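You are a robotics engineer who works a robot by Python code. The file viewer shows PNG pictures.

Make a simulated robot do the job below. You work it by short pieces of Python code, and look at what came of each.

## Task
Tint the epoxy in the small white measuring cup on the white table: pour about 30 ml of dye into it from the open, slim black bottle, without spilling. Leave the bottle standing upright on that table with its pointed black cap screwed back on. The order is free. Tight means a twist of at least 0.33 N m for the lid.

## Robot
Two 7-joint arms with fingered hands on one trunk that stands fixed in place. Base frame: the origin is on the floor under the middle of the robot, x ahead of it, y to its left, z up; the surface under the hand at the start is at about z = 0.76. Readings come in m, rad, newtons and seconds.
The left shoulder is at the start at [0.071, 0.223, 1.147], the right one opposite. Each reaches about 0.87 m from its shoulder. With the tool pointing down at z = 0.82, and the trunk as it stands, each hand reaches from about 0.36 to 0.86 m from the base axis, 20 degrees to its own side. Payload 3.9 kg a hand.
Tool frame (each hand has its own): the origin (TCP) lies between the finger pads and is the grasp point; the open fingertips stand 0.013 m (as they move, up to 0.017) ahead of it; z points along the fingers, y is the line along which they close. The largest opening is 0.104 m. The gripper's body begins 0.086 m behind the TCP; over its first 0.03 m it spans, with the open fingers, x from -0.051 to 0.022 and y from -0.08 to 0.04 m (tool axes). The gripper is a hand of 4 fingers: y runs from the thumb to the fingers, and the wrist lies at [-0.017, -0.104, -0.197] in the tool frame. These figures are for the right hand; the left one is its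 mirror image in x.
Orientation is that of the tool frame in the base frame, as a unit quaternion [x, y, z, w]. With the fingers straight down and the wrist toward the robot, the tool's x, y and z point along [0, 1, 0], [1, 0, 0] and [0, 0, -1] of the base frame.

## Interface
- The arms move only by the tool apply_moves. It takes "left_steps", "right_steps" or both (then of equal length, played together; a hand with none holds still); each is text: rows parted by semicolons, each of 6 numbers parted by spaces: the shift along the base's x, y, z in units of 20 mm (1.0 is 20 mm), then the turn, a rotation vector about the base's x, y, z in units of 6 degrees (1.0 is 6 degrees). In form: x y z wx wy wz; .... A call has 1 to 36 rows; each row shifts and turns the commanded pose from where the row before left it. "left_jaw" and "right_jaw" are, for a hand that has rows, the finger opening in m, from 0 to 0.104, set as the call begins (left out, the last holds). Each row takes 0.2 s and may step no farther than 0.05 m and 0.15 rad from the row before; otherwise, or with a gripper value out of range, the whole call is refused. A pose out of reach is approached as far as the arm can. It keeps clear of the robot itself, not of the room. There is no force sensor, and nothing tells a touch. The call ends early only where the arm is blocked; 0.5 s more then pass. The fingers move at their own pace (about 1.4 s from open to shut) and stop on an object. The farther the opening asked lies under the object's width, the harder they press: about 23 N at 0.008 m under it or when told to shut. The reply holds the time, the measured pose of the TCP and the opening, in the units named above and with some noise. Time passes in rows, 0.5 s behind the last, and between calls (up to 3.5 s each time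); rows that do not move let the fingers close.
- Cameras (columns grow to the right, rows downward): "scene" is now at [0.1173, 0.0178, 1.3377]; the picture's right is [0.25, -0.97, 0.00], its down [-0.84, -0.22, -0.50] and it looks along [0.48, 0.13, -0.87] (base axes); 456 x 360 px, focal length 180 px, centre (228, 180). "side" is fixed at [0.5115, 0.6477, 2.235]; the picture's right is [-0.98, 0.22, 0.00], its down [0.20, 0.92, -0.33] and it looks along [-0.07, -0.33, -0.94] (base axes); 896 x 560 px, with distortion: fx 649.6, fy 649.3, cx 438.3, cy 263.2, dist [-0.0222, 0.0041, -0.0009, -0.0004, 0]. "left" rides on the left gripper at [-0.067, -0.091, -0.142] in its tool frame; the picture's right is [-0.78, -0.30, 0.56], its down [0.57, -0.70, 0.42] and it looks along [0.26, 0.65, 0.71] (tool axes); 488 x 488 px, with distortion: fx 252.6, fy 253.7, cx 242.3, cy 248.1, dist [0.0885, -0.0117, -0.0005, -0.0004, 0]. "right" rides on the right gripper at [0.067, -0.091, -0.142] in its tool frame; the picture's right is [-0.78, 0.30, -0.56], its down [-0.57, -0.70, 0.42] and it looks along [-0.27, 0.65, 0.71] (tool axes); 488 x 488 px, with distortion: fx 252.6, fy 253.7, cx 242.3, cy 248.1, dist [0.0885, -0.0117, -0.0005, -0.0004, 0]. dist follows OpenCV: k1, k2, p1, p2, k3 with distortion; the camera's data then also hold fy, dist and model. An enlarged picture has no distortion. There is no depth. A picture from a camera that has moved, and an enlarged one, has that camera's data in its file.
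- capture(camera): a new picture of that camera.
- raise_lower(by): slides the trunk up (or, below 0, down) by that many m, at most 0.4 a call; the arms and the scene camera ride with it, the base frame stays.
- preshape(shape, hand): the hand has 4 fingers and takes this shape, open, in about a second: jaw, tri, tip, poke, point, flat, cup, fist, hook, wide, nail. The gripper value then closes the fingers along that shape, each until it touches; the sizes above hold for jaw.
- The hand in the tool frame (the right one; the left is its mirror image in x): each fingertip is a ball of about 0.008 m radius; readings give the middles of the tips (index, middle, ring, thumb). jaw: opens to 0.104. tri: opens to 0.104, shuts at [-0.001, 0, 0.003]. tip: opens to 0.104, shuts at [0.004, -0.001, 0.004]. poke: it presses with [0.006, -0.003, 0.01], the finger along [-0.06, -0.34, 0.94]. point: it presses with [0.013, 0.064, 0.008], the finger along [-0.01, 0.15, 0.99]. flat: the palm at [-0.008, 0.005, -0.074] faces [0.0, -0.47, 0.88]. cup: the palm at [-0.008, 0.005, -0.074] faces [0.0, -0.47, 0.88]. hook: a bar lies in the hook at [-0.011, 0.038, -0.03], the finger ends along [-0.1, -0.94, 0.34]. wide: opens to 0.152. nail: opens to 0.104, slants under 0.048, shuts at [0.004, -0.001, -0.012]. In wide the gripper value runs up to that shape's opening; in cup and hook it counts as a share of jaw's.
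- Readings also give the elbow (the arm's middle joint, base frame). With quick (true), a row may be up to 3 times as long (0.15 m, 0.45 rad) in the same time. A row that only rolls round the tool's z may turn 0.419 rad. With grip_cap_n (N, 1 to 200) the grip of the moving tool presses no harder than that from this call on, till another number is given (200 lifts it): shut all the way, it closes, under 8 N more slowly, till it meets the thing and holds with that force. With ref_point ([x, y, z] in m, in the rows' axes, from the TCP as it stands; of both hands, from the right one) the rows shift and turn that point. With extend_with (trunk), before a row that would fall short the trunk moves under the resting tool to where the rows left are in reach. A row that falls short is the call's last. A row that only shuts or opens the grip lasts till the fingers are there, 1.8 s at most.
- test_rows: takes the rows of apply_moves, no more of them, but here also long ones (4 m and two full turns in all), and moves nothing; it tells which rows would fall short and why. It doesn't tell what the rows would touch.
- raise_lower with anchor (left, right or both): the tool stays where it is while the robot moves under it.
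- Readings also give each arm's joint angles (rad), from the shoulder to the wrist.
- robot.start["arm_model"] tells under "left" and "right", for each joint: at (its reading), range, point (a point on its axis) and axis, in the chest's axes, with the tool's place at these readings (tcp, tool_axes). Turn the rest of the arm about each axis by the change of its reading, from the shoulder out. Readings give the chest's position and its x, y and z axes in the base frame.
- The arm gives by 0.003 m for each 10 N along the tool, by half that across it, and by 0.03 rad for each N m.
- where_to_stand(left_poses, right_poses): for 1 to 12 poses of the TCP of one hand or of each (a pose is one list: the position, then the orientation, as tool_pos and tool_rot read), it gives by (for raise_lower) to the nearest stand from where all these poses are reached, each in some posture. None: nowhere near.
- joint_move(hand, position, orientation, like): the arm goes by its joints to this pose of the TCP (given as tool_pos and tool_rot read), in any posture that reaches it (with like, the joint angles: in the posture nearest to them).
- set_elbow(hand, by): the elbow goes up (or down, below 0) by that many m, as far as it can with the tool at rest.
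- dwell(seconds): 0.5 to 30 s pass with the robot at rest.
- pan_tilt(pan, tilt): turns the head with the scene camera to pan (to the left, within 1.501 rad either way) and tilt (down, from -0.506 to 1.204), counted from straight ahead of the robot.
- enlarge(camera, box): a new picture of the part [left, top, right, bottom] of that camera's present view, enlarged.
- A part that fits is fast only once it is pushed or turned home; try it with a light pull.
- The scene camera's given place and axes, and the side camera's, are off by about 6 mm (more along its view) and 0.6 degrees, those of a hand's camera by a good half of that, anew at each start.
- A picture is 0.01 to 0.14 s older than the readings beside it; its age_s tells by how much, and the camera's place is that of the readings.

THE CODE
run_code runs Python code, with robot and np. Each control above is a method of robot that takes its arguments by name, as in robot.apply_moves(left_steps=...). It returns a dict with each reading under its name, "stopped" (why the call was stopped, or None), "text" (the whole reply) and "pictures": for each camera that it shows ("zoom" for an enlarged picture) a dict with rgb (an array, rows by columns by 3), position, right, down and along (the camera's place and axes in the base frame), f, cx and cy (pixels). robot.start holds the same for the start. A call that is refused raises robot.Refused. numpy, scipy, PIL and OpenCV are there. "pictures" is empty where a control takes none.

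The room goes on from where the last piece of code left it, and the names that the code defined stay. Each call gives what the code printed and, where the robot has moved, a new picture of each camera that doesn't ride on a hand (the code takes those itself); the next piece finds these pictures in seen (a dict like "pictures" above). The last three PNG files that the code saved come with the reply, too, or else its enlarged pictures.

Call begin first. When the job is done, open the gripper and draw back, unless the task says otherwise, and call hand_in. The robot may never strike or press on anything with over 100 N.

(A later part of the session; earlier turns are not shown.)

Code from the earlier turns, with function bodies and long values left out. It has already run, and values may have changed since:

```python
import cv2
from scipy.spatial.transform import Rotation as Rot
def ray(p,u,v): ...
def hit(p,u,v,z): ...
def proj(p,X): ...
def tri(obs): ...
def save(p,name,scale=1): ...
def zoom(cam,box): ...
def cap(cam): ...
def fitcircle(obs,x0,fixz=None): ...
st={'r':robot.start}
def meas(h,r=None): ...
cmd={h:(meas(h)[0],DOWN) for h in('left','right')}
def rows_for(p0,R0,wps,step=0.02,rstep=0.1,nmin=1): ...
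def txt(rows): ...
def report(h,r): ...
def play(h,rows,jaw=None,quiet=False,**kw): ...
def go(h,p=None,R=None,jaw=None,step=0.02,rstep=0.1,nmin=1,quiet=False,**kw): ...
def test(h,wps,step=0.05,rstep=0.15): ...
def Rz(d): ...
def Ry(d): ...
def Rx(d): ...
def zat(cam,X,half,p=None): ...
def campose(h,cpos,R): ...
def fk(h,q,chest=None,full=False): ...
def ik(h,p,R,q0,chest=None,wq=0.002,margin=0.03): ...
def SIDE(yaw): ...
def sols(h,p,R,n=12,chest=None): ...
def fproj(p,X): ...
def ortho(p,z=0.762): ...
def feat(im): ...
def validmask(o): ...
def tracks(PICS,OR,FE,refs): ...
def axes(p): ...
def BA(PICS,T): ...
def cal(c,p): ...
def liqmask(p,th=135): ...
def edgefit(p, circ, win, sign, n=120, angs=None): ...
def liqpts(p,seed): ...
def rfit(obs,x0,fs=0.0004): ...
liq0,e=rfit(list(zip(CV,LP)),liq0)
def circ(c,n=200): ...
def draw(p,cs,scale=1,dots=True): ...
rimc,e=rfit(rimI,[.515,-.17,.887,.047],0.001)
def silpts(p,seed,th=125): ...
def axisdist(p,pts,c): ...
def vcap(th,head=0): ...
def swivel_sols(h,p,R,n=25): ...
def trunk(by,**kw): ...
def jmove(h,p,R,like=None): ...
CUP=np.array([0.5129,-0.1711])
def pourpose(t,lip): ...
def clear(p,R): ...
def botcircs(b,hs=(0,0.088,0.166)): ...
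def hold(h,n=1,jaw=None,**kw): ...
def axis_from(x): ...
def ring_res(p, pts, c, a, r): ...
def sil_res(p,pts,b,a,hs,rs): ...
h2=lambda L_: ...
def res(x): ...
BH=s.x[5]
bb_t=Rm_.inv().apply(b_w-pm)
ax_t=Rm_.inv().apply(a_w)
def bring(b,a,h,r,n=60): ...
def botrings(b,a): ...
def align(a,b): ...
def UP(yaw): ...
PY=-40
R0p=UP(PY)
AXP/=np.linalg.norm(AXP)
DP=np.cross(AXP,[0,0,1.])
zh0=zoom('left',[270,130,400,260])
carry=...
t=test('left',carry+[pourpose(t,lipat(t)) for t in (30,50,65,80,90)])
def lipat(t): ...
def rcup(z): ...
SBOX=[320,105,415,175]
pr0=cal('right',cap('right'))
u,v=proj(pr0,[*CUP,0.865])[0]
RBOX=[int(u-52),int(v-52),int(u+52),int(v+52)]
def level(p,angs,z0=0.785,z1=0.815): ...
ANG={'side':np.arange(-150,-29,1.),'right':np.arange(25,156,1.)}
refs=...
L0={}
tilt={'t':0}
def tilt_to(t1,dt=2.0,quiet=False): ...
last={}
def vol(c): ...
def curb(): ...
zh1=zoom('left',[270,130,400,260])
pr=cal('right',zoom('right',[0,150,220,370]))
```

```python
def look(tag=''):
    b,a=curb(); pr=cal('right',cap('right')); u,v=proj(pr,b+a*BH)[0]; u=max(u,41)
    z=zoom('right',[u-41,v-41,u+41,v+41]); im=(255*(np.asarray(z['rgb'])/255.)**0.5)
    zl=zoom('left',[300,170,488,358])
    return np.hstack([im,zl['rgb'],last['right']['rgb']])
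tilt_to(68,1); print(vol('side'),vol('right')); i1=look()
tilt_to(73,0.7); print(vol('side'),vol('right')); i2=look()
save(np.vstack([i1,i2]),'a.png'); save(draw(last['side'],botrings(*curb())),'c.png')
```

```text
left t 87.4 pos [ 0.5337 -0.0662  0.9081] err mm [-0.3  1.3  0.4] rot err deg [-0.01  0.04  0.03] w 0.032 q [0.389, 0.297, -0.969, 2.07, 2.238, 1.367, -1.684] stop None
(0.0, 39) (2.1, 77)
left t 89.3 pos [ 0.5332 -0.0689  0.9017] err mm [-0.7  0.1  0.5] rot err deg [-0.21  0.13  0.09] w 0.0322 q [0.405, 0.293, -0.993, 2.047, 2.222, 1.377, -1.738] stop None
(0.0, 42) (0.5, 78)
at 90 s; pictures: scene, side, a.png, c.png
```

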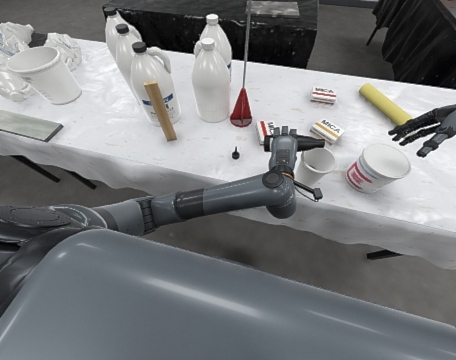

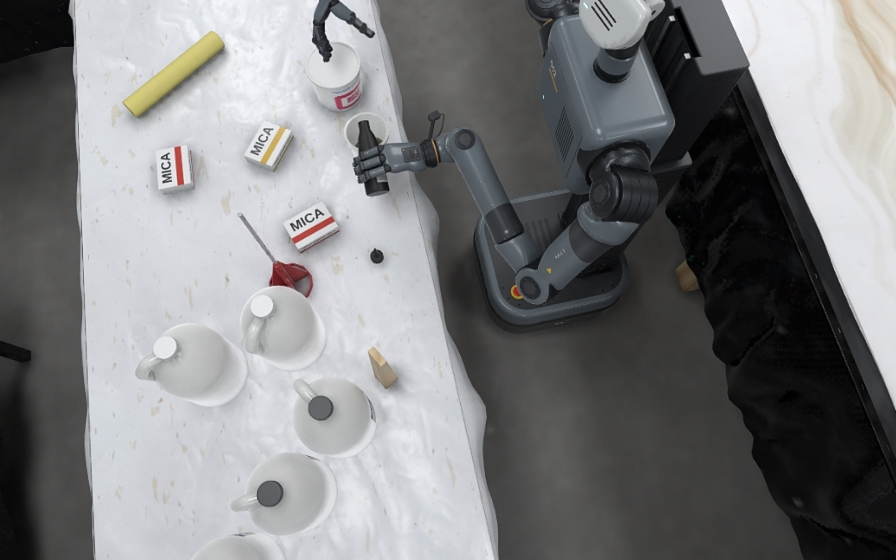

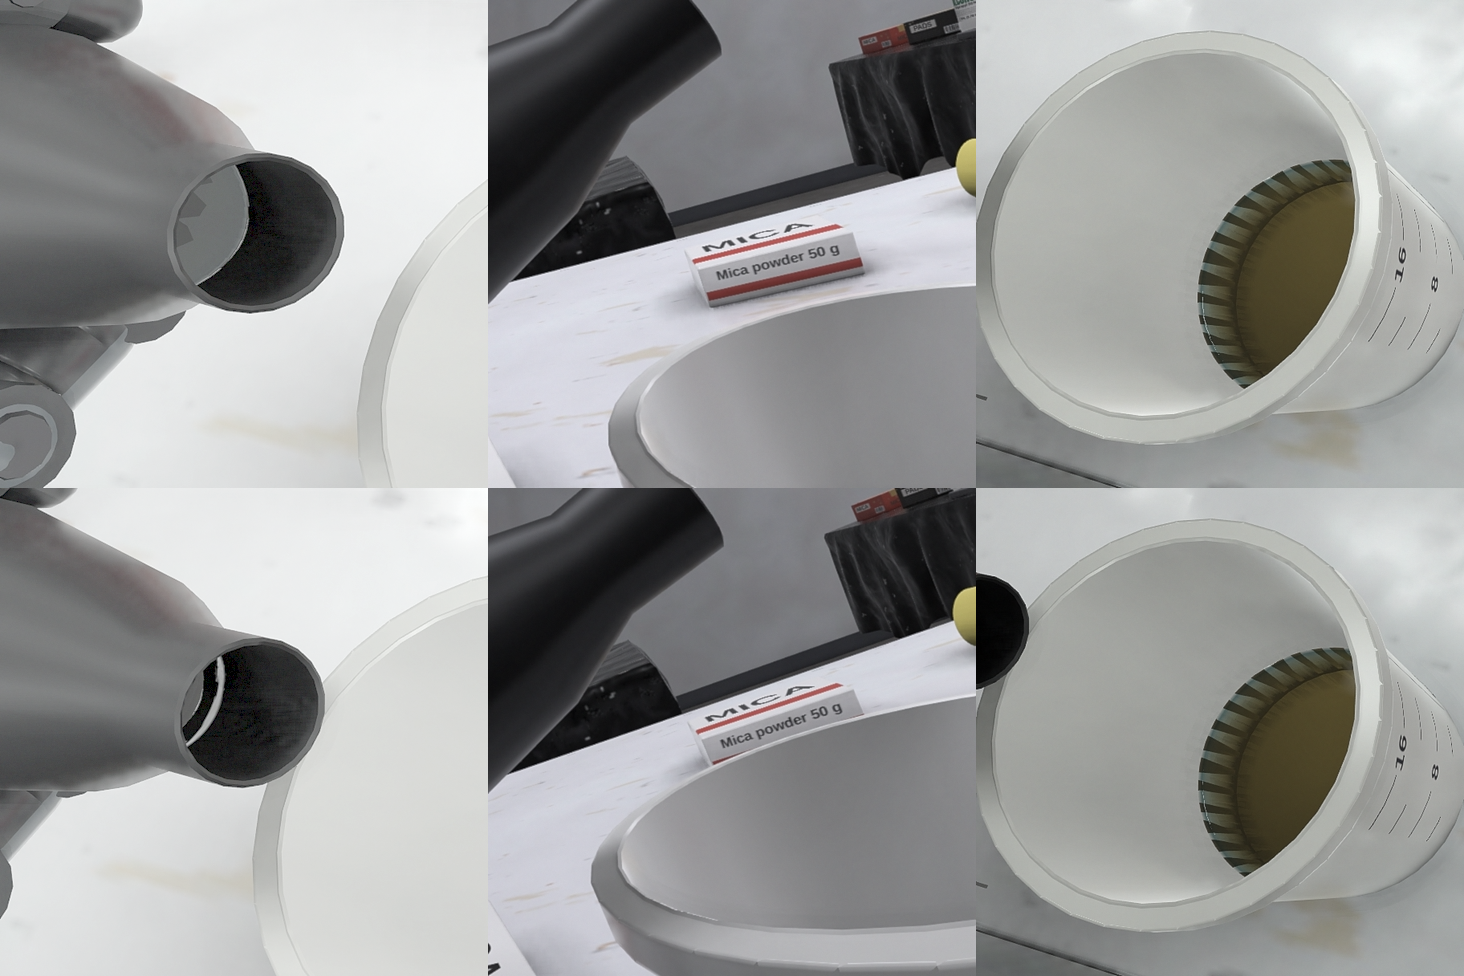

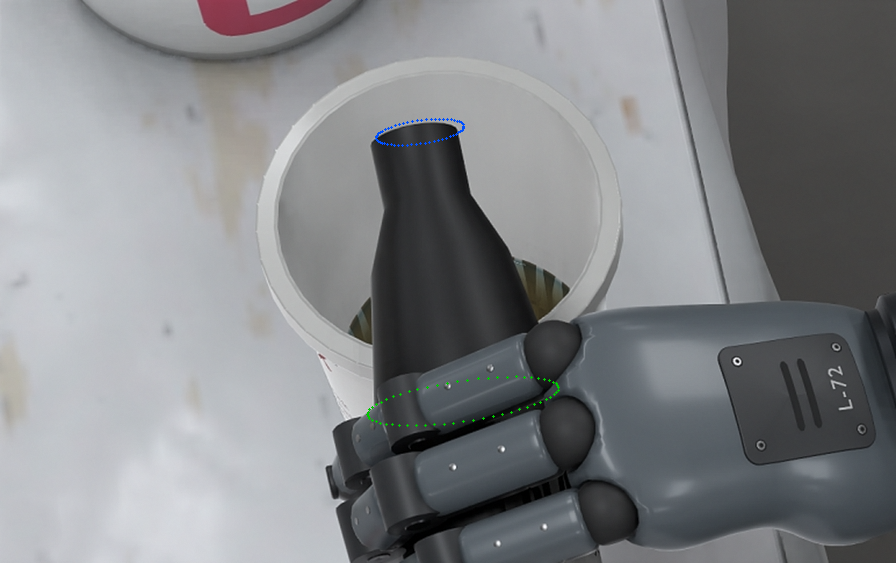

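```python
LOG=[];IM=[]
def sample(img=False):
    r=robot.enlarge(camera='side',box=SBOX); q=dict(refs['side'][0]); q['rgb']=r['pictures']['zoom']['rgb']; last['side']=q
    d=level(q,ANG['side'])-L0['side']; ok=np.isfinite(d)
    v=np.nan
    if ok.sum()>=6: dz=np.median(d[ok]); v=float(np.pi*rcup(0.7926+dz/2)**2*dz*1e6)
    vr=vol('right')
    b,a=curb(); ta=np.degrees(np.arccos(a[2]))
    LOG.append((st['r']['clock'],tilt['t'],ta,v,vr[0])); print('t %.1f cmd %.2f meas %.2f side %.1f (%d) right %s'%(st['r']['clock'],tilt['t'],ta,v,ok.sum(),vr))
    return v if np.isfinite(v) else vr[0]
def wait(s):
    st['r']=robot.dwell(seconds=s)
tilt_to(76,0.5,True); v=sample()
while v<1.0 and tilt['t']<84:
    tilt_to(tilt['t']+0.5,0.25,True); wait(0.5); v=sample()
IM.append(look())
if v>=1.0:
    for i in range(8):
        if not v<15: break
        wait(0.5); v=sample()
    IM.append(look())
    tp_=tilt['t']; tilt_to(tp_-4,2,True); wait(1); sample(); IM.append(look())
save(np.vstack(IM),'a.png'); save(last['side'],'c.png')
```

```text
t 91.2 cmd 76.00 meas 75.84 side 0.0 (44) right (0.3, 79)
t 92.9 cmd 76.50 meas 76.38 side 0.0 (42) right (0.5, 78)
t 94.6 cmd 77.00 meas 76.79 side 0.0 (45) right (0.8, 77)
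t 95.8 cmd 77.50 meas 77.39 side 0.0 (46) right (0.8, 77)
t 97.2 cmd 78.00 meas 77.84 side 0.0 (48) right (0.5, 79)
t 98.5 cmd 78.50 meas 78.23 side 0.0 (45) right (0.5, 78)
t 99.6 cmd 79.00 meas 78.62 side 0.0 (43) right (0.8, 77)
t 100.8 cmd 79.50 meas 79.24 side 0.0 (44) right (0.8, 78)
t 101.9 cmd 80.00 meas 79.71 side 30.6 (14) right (3.3, 16)
t 105.4 cmd 76.00 meas 76.17 side 72.2 (9) right (2.7, 6)
at 105 s; pictures: scene, side, a.png, c.png
```

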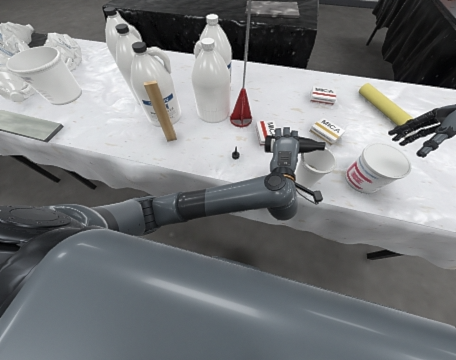

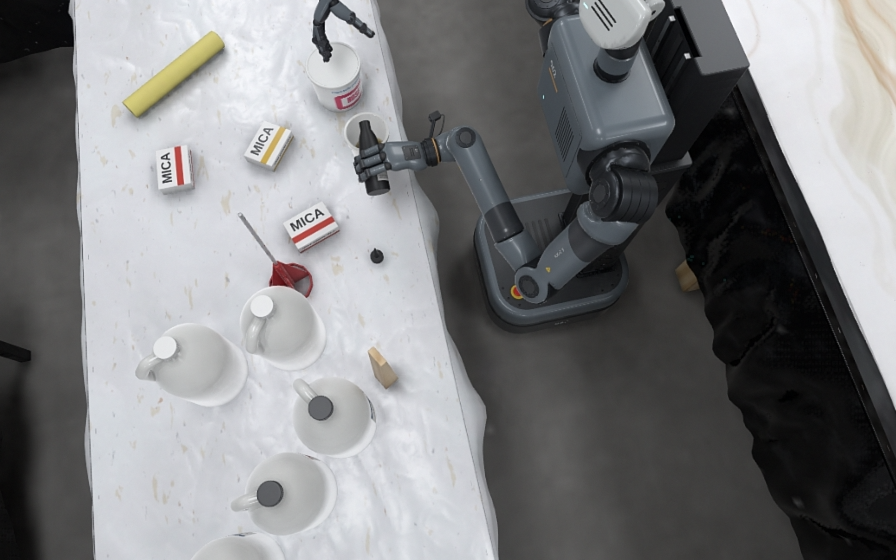

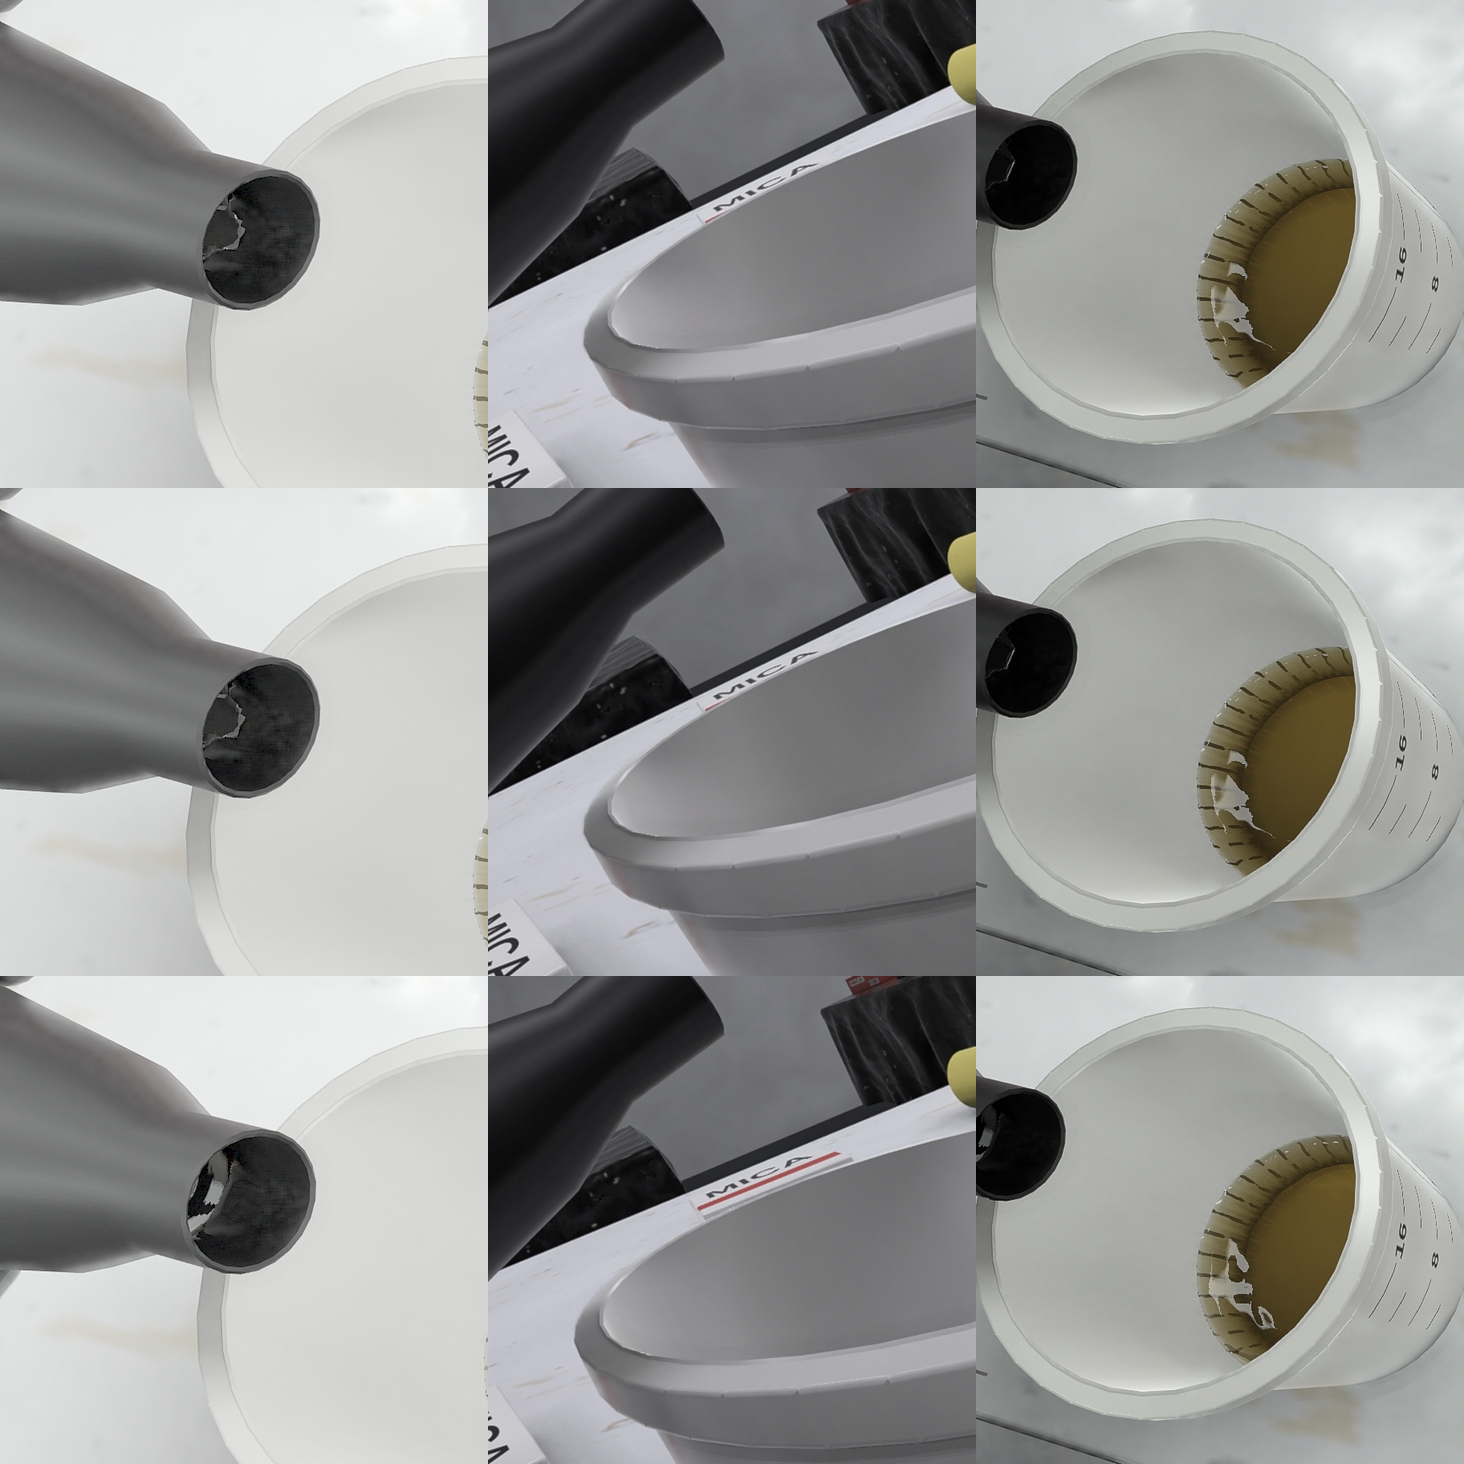

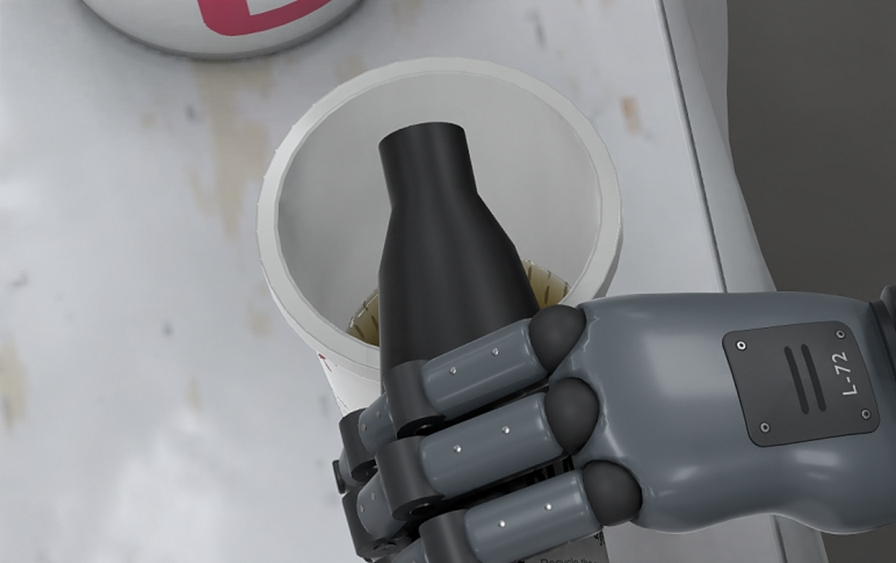

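```python
def level(p,angs,z0=0.785,z1=0.806):
    g=cv2.GaussianBlur(np.asarray(p['rgb']).astype(np.float32)[...,2],(0,0),0.7); zz=np.arange(z1,z0,-0.00005); out=[]
    for a in np.radians(angs):
        X=np.stack([CUP[0]+rcup(zz)*np.cos(a),CUP[1]+rcup(zz)*np.sin(a),zz],1); u,v=fproj(p,X)
        pr=cv2.remap(g,(u-.5).astype(np.float32)[None],(v-.5).astype(np.float32)[None],cv2.INTER_LINEAR)[0]
        w=np.median(pr[:40])
        if w<110 or pr[:40].min()<0.88*w: out.append(np.nan); continue
        k=np.argmax(pr<0.85*w)
        if k==0: out.append(np.nan); continue
        lo=pr[k:k+20].min(); wv=np.median(pr[max(0,k-60):max(5,k-25)])
        if lo>0.8*wv: out.append(np.nan); continue
        k=np.argmax(pr<(wv+lo)/2); out.append(zz[k])
    return np.array(out)
ANG={'side':np.arange(-135,-39,1.),'right':np.arange(50,135,1.)}
for c in refs:
    L0[c]=np.mean([level(p,ANG[c]) for p in refs[c]],0); vol(c)
    d=level(last[c],ANG[c])-L0[c]; print(c,np.round(d*1000,1))
A=np.hstack([refs['right'][0]['rgb'][140:410,190:410],last['right']['rgb'][140:410,190:410]]); save(A,'a.png',3)
A=np.vstack([refs['side'][0]['rgb'][230:370,320:600],last['side']['rgb'][230:370,320:600]]); save(A,'b.png',3)
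```

```text
side [-0.3 -0.4  0.   nan  nan -0.4 -0.8 -0.7  nan -0.5  0.1 -0.2  2.1  4.9
  7.3  8.6 10.2  nan  nan  nan  nan  nan  nan  nan  nan  nan  nan  nan
  nan  nan  nan  nan  nan  nan  nan  nan  nan  nan  nan  nan  nan  nan
  nan  nan  nan  nan  nan  nan  nan  nan  nan  nan  nan  nan  nan  nan
  nan  nan  nan  nan  nan  nan  nan  nan  nan  nan  nan  nan  nan  nan
  nan  nan  nan  nan  nan 10.8  8.6  7.1  nan  1.6  0.6  1.1  1.2  1.1
  0.9  0.5  0.7  0.4  0.8  0.8  0.8  0.3  1.   1.2  1.2  1.1]
right [ 1.   1.4  1.2  0.8  0.7  1.   1.1  1.1  1.   0.7  0.7  0.4  0.3  0.6
  0.6  0.8  1.2  1.2  1.3 -0.9  0.7  0.3  nan  nan  0.8  1.3 -0.5 -0.4
  0.2  0.8  0.6  1.1  1.   0.6  0.4  0.8  0.7  0.8  0.3  0.3  nan  0.6
  0.7  0.6 -0.3  0.   1.2  nan  nan  nan  0.8  1.   1.   1.   0.9  0.8
  1.3  nan  1.7  0.8  0.7  0.7  0.9  0.7  nan  1.4  nan  nan  nan  nan
  1.3  1.4  1.4  0.5  0.7  1.3  1.1  nan  nan  nan  nan  0.8  0.8  nan
  nan]
at 105 s; pictures: a.png, b.png
```

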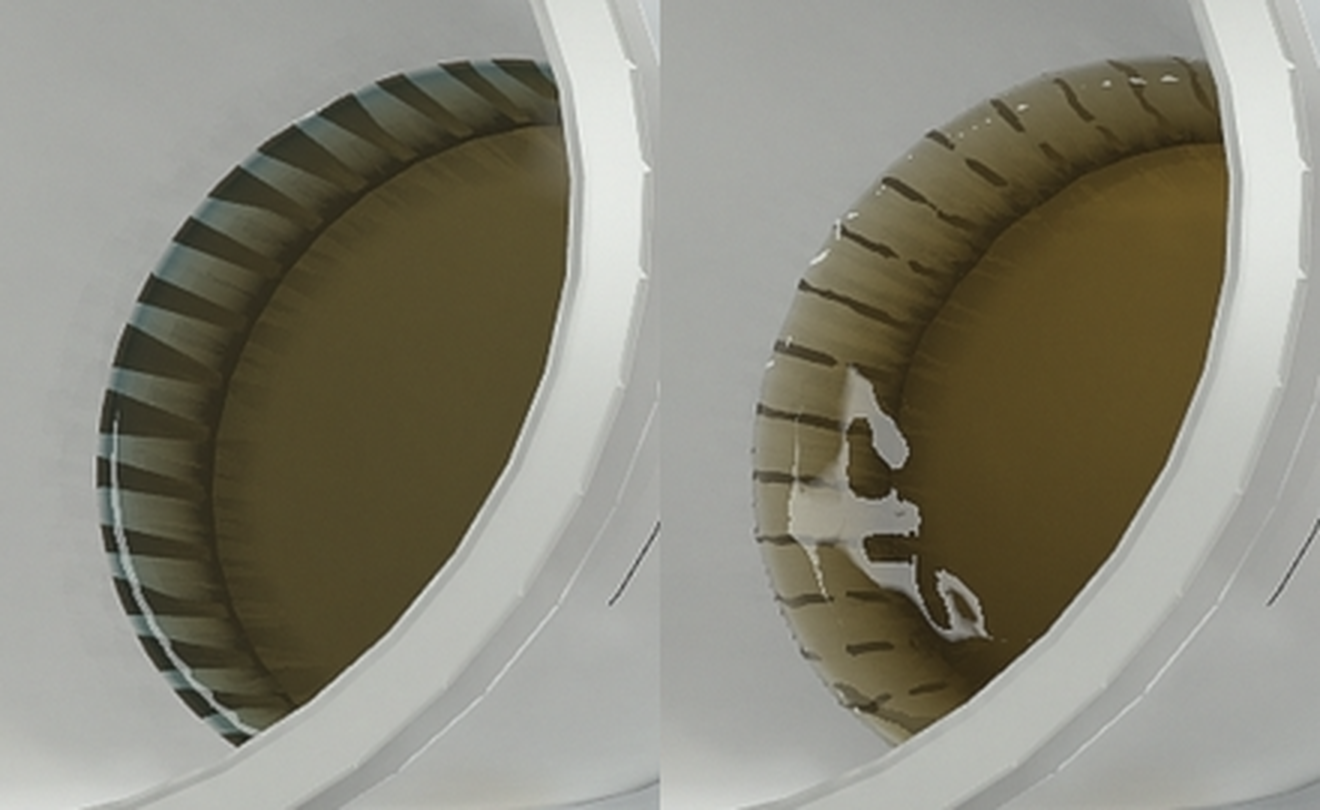

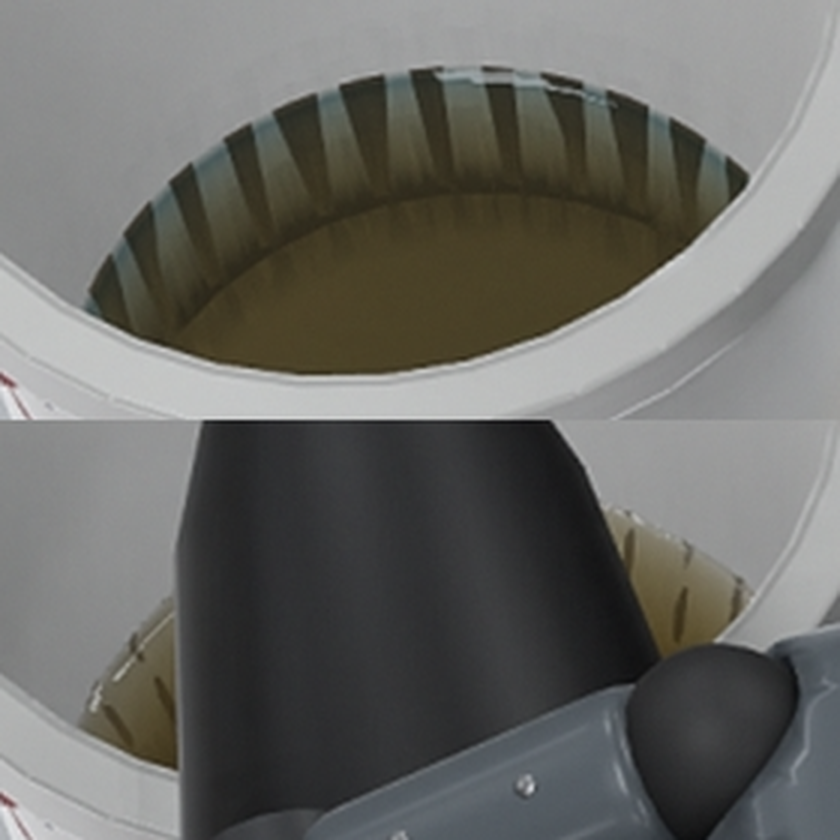

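```python
ims=[]
def volr():
    r=vol('right'); return r
for s_ in (3,10,20):
    wait(s_); print(st['r']['clock'],vol('right')); ims.append(last['right']['rgb'][140:410,190:410])
save(np.hstack(ims),'a.png',2)
```

```text
108.4 (4.2, 79)
118.4 (4.1, 83)
138.4 (3.9, 83)
at 138 s; pictures: scene, side, a.png
```

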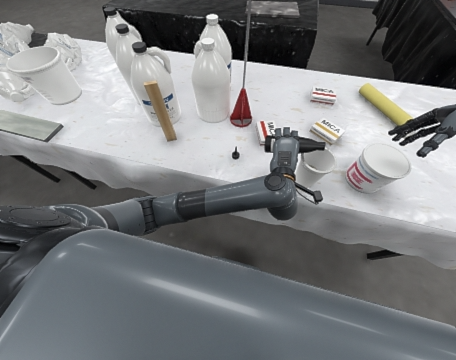

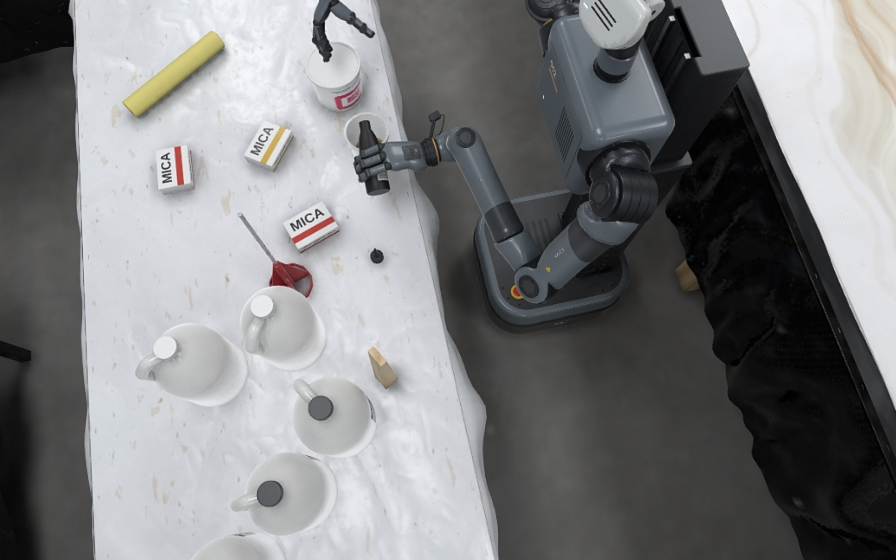

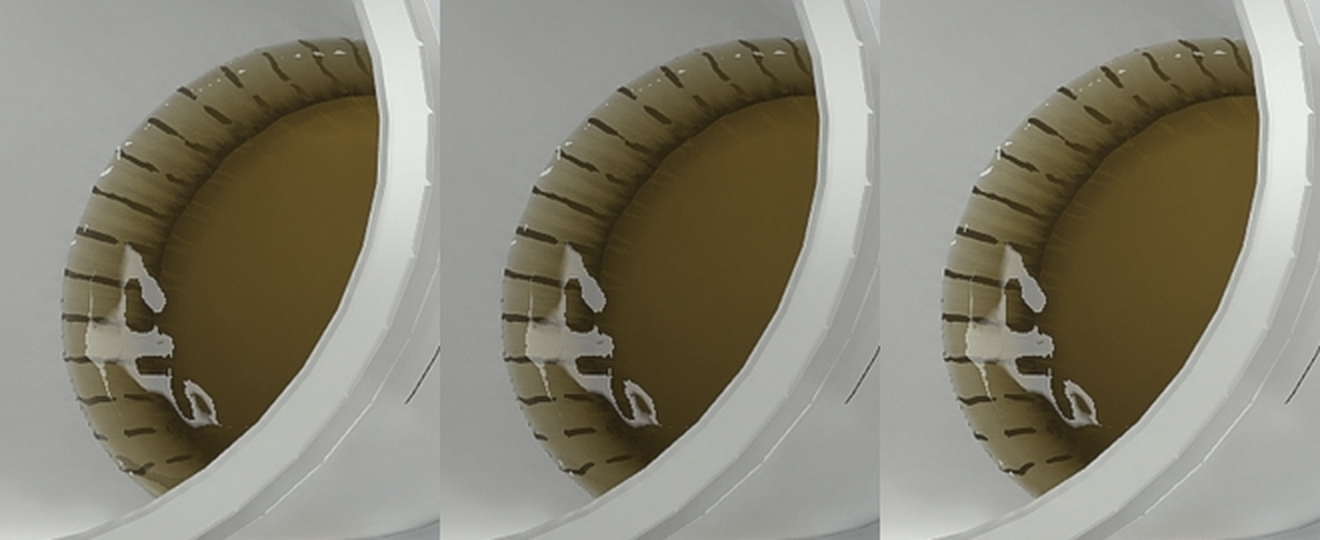

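```python
tilt_to(30,2.5); wait(1)
old_refs=refs; oldL0=dict(L0)
def grab(c):
    q=dict(old_refs[c][0]); q['rgb']=zoom(c,SBOX if c=='side' else RBOX)['rgb']; return q
def reg(q,ref):
    # align the right camera's picture on the cup's printed scale and rim
    a=np.asarray(ref['rgb']).astype(np.float32).mean(2)[150:400,385:480]; b=np.asarray(q['rgb']).astype(np.float32).mean(2)[150:400,385:480]
    hp=lambda g: cv2.GaussianBlur(g,(0,0),1)-cv2.GaussianBlur(g,(0,0),5)
    W=np.eye(2,3,dtype=np.float32)
    try: cc,W=cv2.findTransformECC(hp(a),hp(b),W,cv2.MOTION_TRANSLATION,(3,50,1e-4),None,3)
    except cv2.error: return q
    q=dict(q); q['cx']=ref['cx']+float(W[0,2]); q['cy']=ref['cy']+float(W[1,2]); return q
refs={'side':[grab('side') for i in range(3)],'right':[reg(grab('right'),old_refs['right'][0]) for i in range(3)]}
print([(p['cx']-old_refs['right'][0]['cx'],p['cy']-old_refs['right'][0]['cy']) for p in refs['right']])
import warnings; warnings.simplefilter('ignore')
for c in refs:
    L0[c]=np.nanmean([level(p,ANG[c]) for p in refs[c]],0); d=L0[c]-oldL0[c]; print(c,np.nanmedian(d)*1000,np.round(d*1000,1))
save(refs['side'][0],'a.png'); save(refs['right'][0],'b.png',2)
```

```text
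left t 142.7 pos [ 0.5359 -0.0243  0.9294] err mm [-0.2  2.4  0.1] rot err deg [-0.23 -0.24 -0.04] w 0.032 q [0.182, 0.377, -0.768, 2.227, 2.367, 1.157, -1.168] stop None
[(-0.20407363772392273, -0.10293498635292053), (-0.20257990062236786, -0.11110487580299377), (-0.20965002477169037, -0.10753066837787628)]
side 0.8499999999999064 [ 0.1 -0.2  0.9  0.8  0.2 -0.2 -0.7  nan  0.9 -0.3  0.4  0.   0.7  1.8
  1.3  1.   1.2  1.8  1.9  1.5  1.2  1.1  nan  nan  0.8  nan  0.5  0.7
  0.7  0.5  0.4  3.6  2.9  2.6  2.6  nan  0.2  0.6  1.1  1.   0.5  0.8
  1.1  1.2  0.9  0.7  0.7  0.9  1.1  0.8  0.5  0.4  1.   0.8  0.7  0.4
  0.2  0.5  0.8  0.9  0.5  0.2  0.4  1.3  1.2  1.3  0.8  1.2  1.3  1.5
  1.1  1.6  1.6  nan  nan  nan  1.3  0.8  0.8  1.2  0.4  1.2  1.2  1.
  0.9  0.5  0.9  0.5  0.8  0.8  0.8  0.2  1.1  1.1  1.3  nan]
right 0.5833333333332691 [ 0.9  1.2  0.9  0.6  0.5  0.8  0.2  0.9  0.9  0.5  0.4  0.2 -0.   0.4
  0.4  0.5  1.   1.   0.9 -1.1  0.5  0.2 -0.5  0.7  0.6  1.1 -0.3  0.1
  0.5  0.7  0.4  0.9  0.8  0.4  0.3  0.6  0.6  0.6  0.1  0.2  0.3  0.4
  0.5  0.3 -0.3  0.2  0.9  0.9  0.7  0.4  0.4  0.7  0.8  0.8  0.9  0.6
  1.1  1.2  1.5  0.6  0.5  0.4  0.7  0.5  0.8  1.2  1.3  1.1  1.   0.8
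  1.   1.2  1.2  0.5  0.6  1.1  1.1  1.1  0.3  0.6  0.2  0.4  0.3  0.5
  0.4]
at 144 s; pictures: scene, side, a.png, b.png
```

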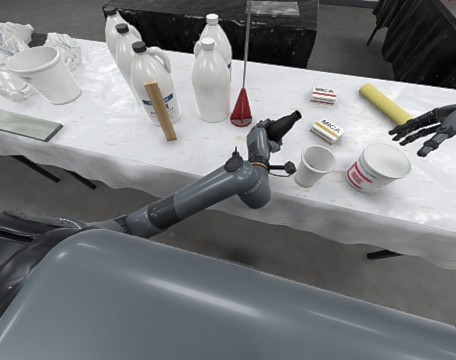

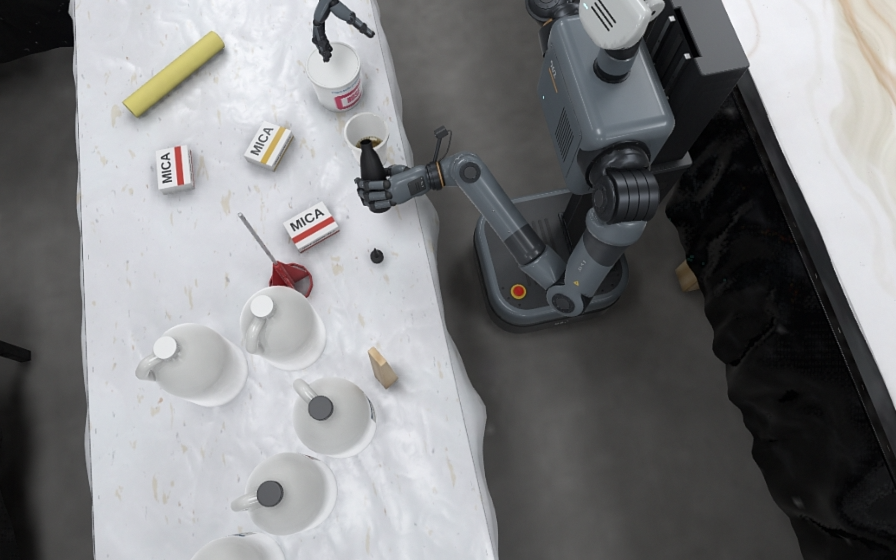

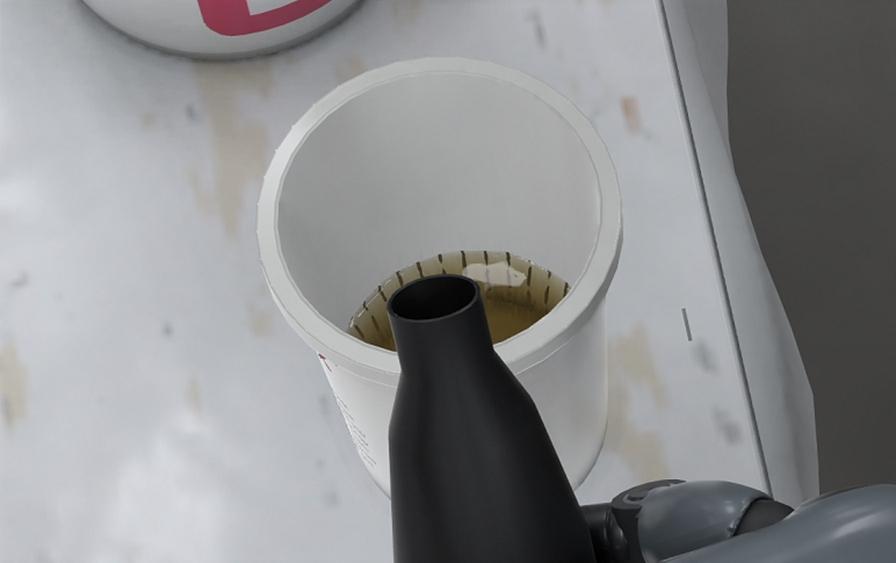

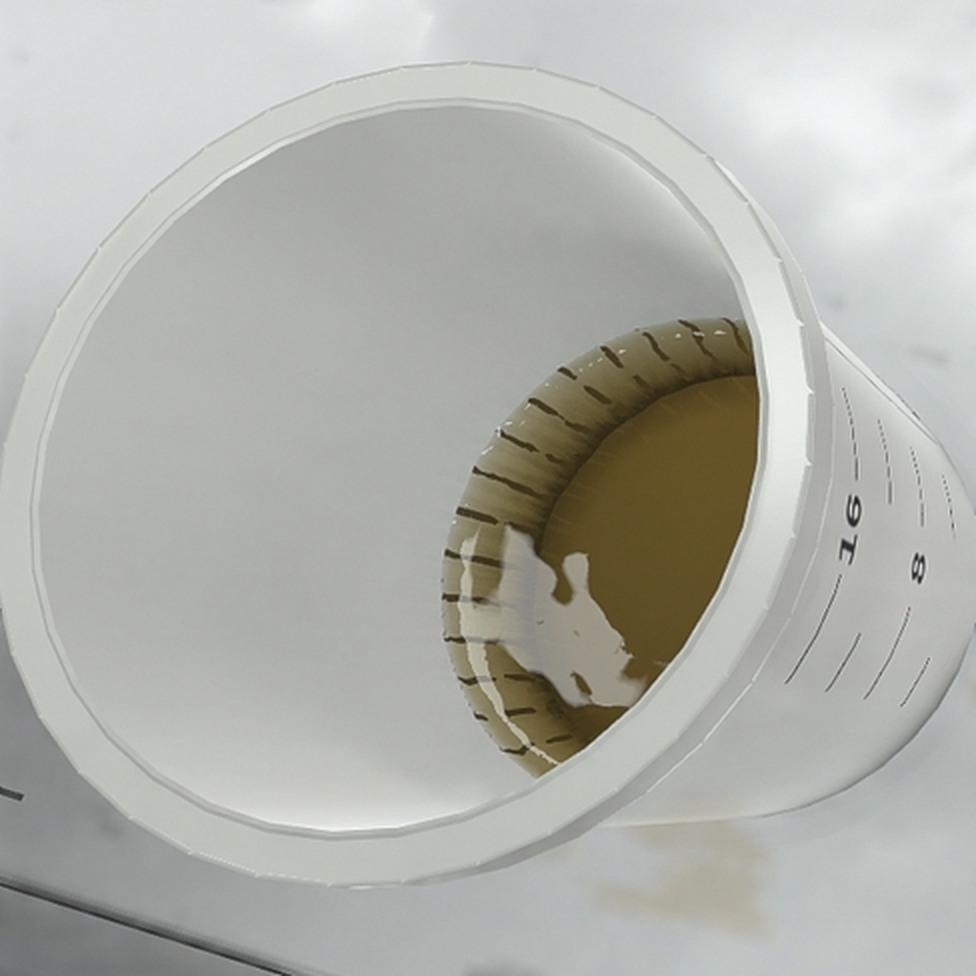

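```python
L0={'side':oldL0['side']+0.0008,'right':oldL0['right']+0.0006}
def vol(c):
    q=grab(c)
    if c=='right': q=reg(q,old_refs['right'][0])
    last[c]=q; d=level(q,ANG[c])-L0[c]; ok=np.isfinite(d)
    if ok.sum()<10: return np.nan,int(ok.sum())
    dz=np.median(d[ok]); return round(float(np.pi*rcup(0.7933+dz/2)**2*dz*1e6),1),int(ok.sum())
FR=[]
def sample():
    v,n=vol('right'); b,a=curb(); ta=np.degrees(np.arccos(a[2]))
    im=np.asarray(last['right']['rgb']); dark=int((im[100:400,110:380].max(2)<45).sum())
    FR.append((st['r']['clock'],tilt['t'],v,im)); print('t %.1f cmd %.2f meas %.2f v %.1f (%d) dark %d'%(st['r']['clock'],tilt['t'],ta,v,n,dark))
    return v,dark
def sheet(fr,name,cols=4,sc=0.75):
    T_=[]
    for t,c,v,im in fr:
        im=im.astype(np.uint8).copy(); cv2.putText(im,'%.1fs %.1fdeg %.1fml'%(t,c,v),(5,470),0,0.8,(255,0,0),2); T_.append(im)
    while len(T_)%cols: T_.append(np.zeros_like(T_[0]))
    save(np.vstack([np.hstack(T_[i:i+cols]) for i in range(0,len(T_),cols)]),name,sc)
tilt_to(65,2); tilt_to(76,1); tilt_to(79,0.5,True); v,d=sample()
while v<8 and tilt['t']<84:
    tilt_to(tilt['t']+0.4,0.2,True); v,d=sample()
    if not v<8: break
    wait(0.5); v,d=sample()
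tp_=tilt['t']; tilt_to(tp_-5,2.5,True); sample(); wait(2); sample(); print(vol('side'))
sheet(FR[-12:],'a.png')
```

```text
left t 147.7 pos [ 0.5346 -0.0664  0.9125] err mm [0.5 0.5 0.8] rot err deg [-0.14 -0.16 -0.27] w 0.0314 q [0.384, 0.305, -0.958, 2.086, 2.248, 1.356, -1.642] stop None
left t 150.2 pos [ 0.5323 -0.0692  0.8991] err mm [-1.6  1.1  1.6] rot err deg [0.01 0.09 0.03] w 0.0314 q [0.421, 0.297, -1.011, 2.039, 2.217, 1.391, -1.778] stop None
t 151.8 cmd 79.00 meas 78.97 v -0.2 (82) dark 21
t 152.6 cmd 79.40 meas 78.97 v -0.0 (83) dark 55
t 153.4 cmd 79.40 meas 78.97 v -0.2 (83) dark 50
t 154.2 cmd 79.80 meas 79.47 v -0.2 (82) dark 35
t 155.0 cmd 79.80 meas 79.50 v -0.2 (83) dark 25
t 155.6 cmd 80.20 meas 80.01 v 0.1 (84) dark 75
t 156.4 cmd 80.20 meas 80.01 v -0.0 (83) dark 56
t 157.2 cmd 80.60 meas 80.55 v -0.0 (83) dark 28
t 158.0 cmd 80.60 meas 80.55 v -0.2 (83) dark 123
t 158.8 cmd 81.00 meas 81.01 v -0.2 (83) dark 43
t 159.6 cmd 81.00 meas 81.01 v -0.2 (83) dark 98
t 160.3 cmd 81.40 meas 81.01 v -0.1 (83) dark 71
t 161.2 cmd 81.40 meas 81.01 v -0.2 (83) dark 124
t 161.9 cmd 81.80 meas 81.48 v 0.1 (82) dark 63
t 162.8 cmd 81.80 meas 81.48 v -0.2 (83) dark 180
t 163.5 cmd 82.20 meas 82.05 v 0.1 (82) dark 128
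t 164.3 cmd 82.20 meas 82.09 v -0.2 (83) dark 115
t 165.4 cmd 82.60 meas 82.51 v 0.1 (81) dark 97
t 166.2 cmd 82.60 meas 82.51 v 3.0 (83) dark 537
t 167.4 cmd 83.00 meas 83.04 v 3.4 (80) dark 342
t 168.2 cmd 83.00 meas 83.04 v 1.5 (82) dark 42
t 169.0 cmd 83.40 meas 83.04 v 5.3 (77) dark 76
t 169.8 cmd 83.40 meas 82.97 v 6.9 (84) dark 60
t 170.8 cmd 83.80 meas 83.48 v 8.9 (48) dark 37
t 171.9 cmd 78.80 meas 78.35 v 9.5 (65) dark 48
t 174.2 cmd 78.80 meas 78.50 v 10.3 (69) dark 45
(10.7, 40)
at 174 s; pictures: scene, side, a.png
```

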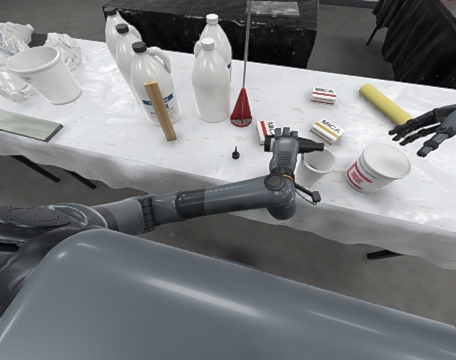

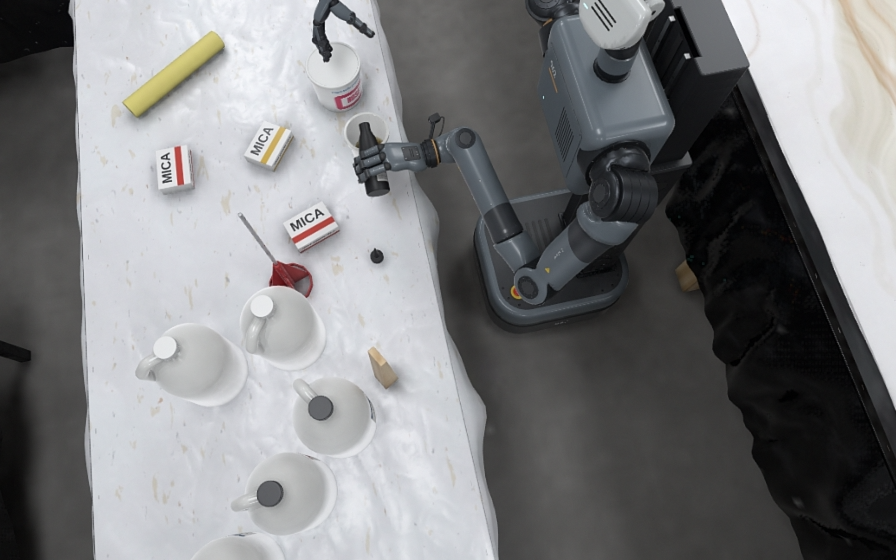

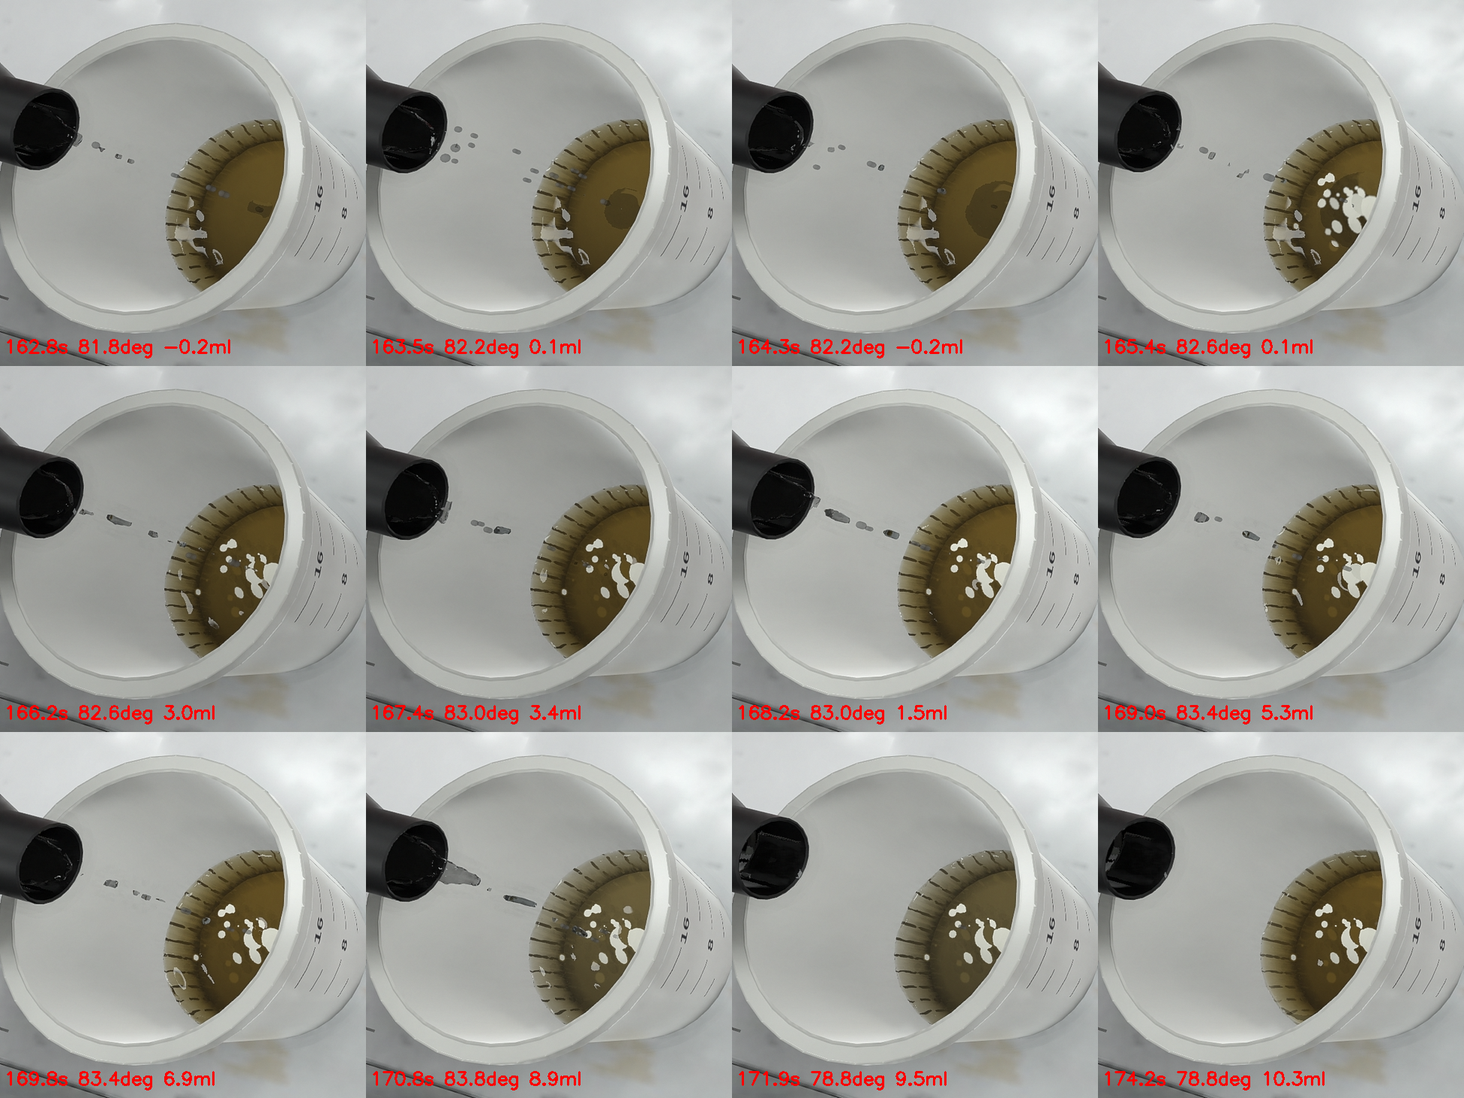

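```python
n0=len(FR)
tilt_to(83.8,0.6,True); v,d=sample(); hist=[(st['r']['clock'],v)]
for i in range(40):
    vs=[h[1] for h in hist[-2:] if np.isfinite(h[1])]
    if not vs or max(vs)>=24.5 or tilt['t']>87: break
    rate=(hist[-1][1]-hist[-3][1])/(hist[-1][0]-hist[-3][0]) if len(hist)>=3 else 0
    if rate<2.0: tilt_to(tilt['t']+0.2,0.2,True)
    else: wait(0.5)
    v,d=sample(); hist.append((st['r']['clock'],v))
tp_=tilt['t']; tilt_to(tp_-6,3,True); sample(); wait(3); sample(); print(vol('side'))
sheet(FR[n0:][-12:],'a.png'); save(last['side'],'b.png')
```

```text
t 176.4 cmd 83.80 meas 83.63 v 11.0 (73) dark 51
t 177.0 cmd 84.00 meas 83.63 v 10.8 (64) dark 403
t 177.8 cmd 84.20 meas 83.97 v 11.2 (56) dark 210
t 178.3 cmd 84.40 meas 84.01 v 12.2 (61) dark 596
t 179.2 cmd 84.60 meas 84.61 v 14.8 (51) dark 388
t 180.0 cmd 84.60 meas 84.58 v 17.1 (54) dark 1992
t 180.8 cmd 84.60 meas 84.58 v 18.0 (69) dark 2086
t 181.5 cmd 84.80 meas 84.58 v 18.7 (72) dark 6258
t 182.2 cmd 85.00 meas 84.58 v 18.8 (79) dark 6470
t 183.0 cmd 85.20 meas 85.05 v 19.0 (81) dark 10872
t 183.6 cmd 85.40 meas 85.05 v 20.5 (81) dark 11831
t 184.4 cmd 85.60 meas 85.05 v 23.9 (77) dark 10080
t 185.3 cmd 85.60 meas 85.05 v 24.2 (81) dark 14277
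t 186.1 cmd 85.60 meas 85.05 v 25.1 (77) dark 12030
t 187.2 cmd 79.60 meas 79.51 v 25.1 (81) dark 15552
t 190.5 cmd 79.60 meas 79.55 v 24.5 (80) dark 2014
(28.2, 42)
at 191 s; pictures: scene, side, a.png, b.png
```

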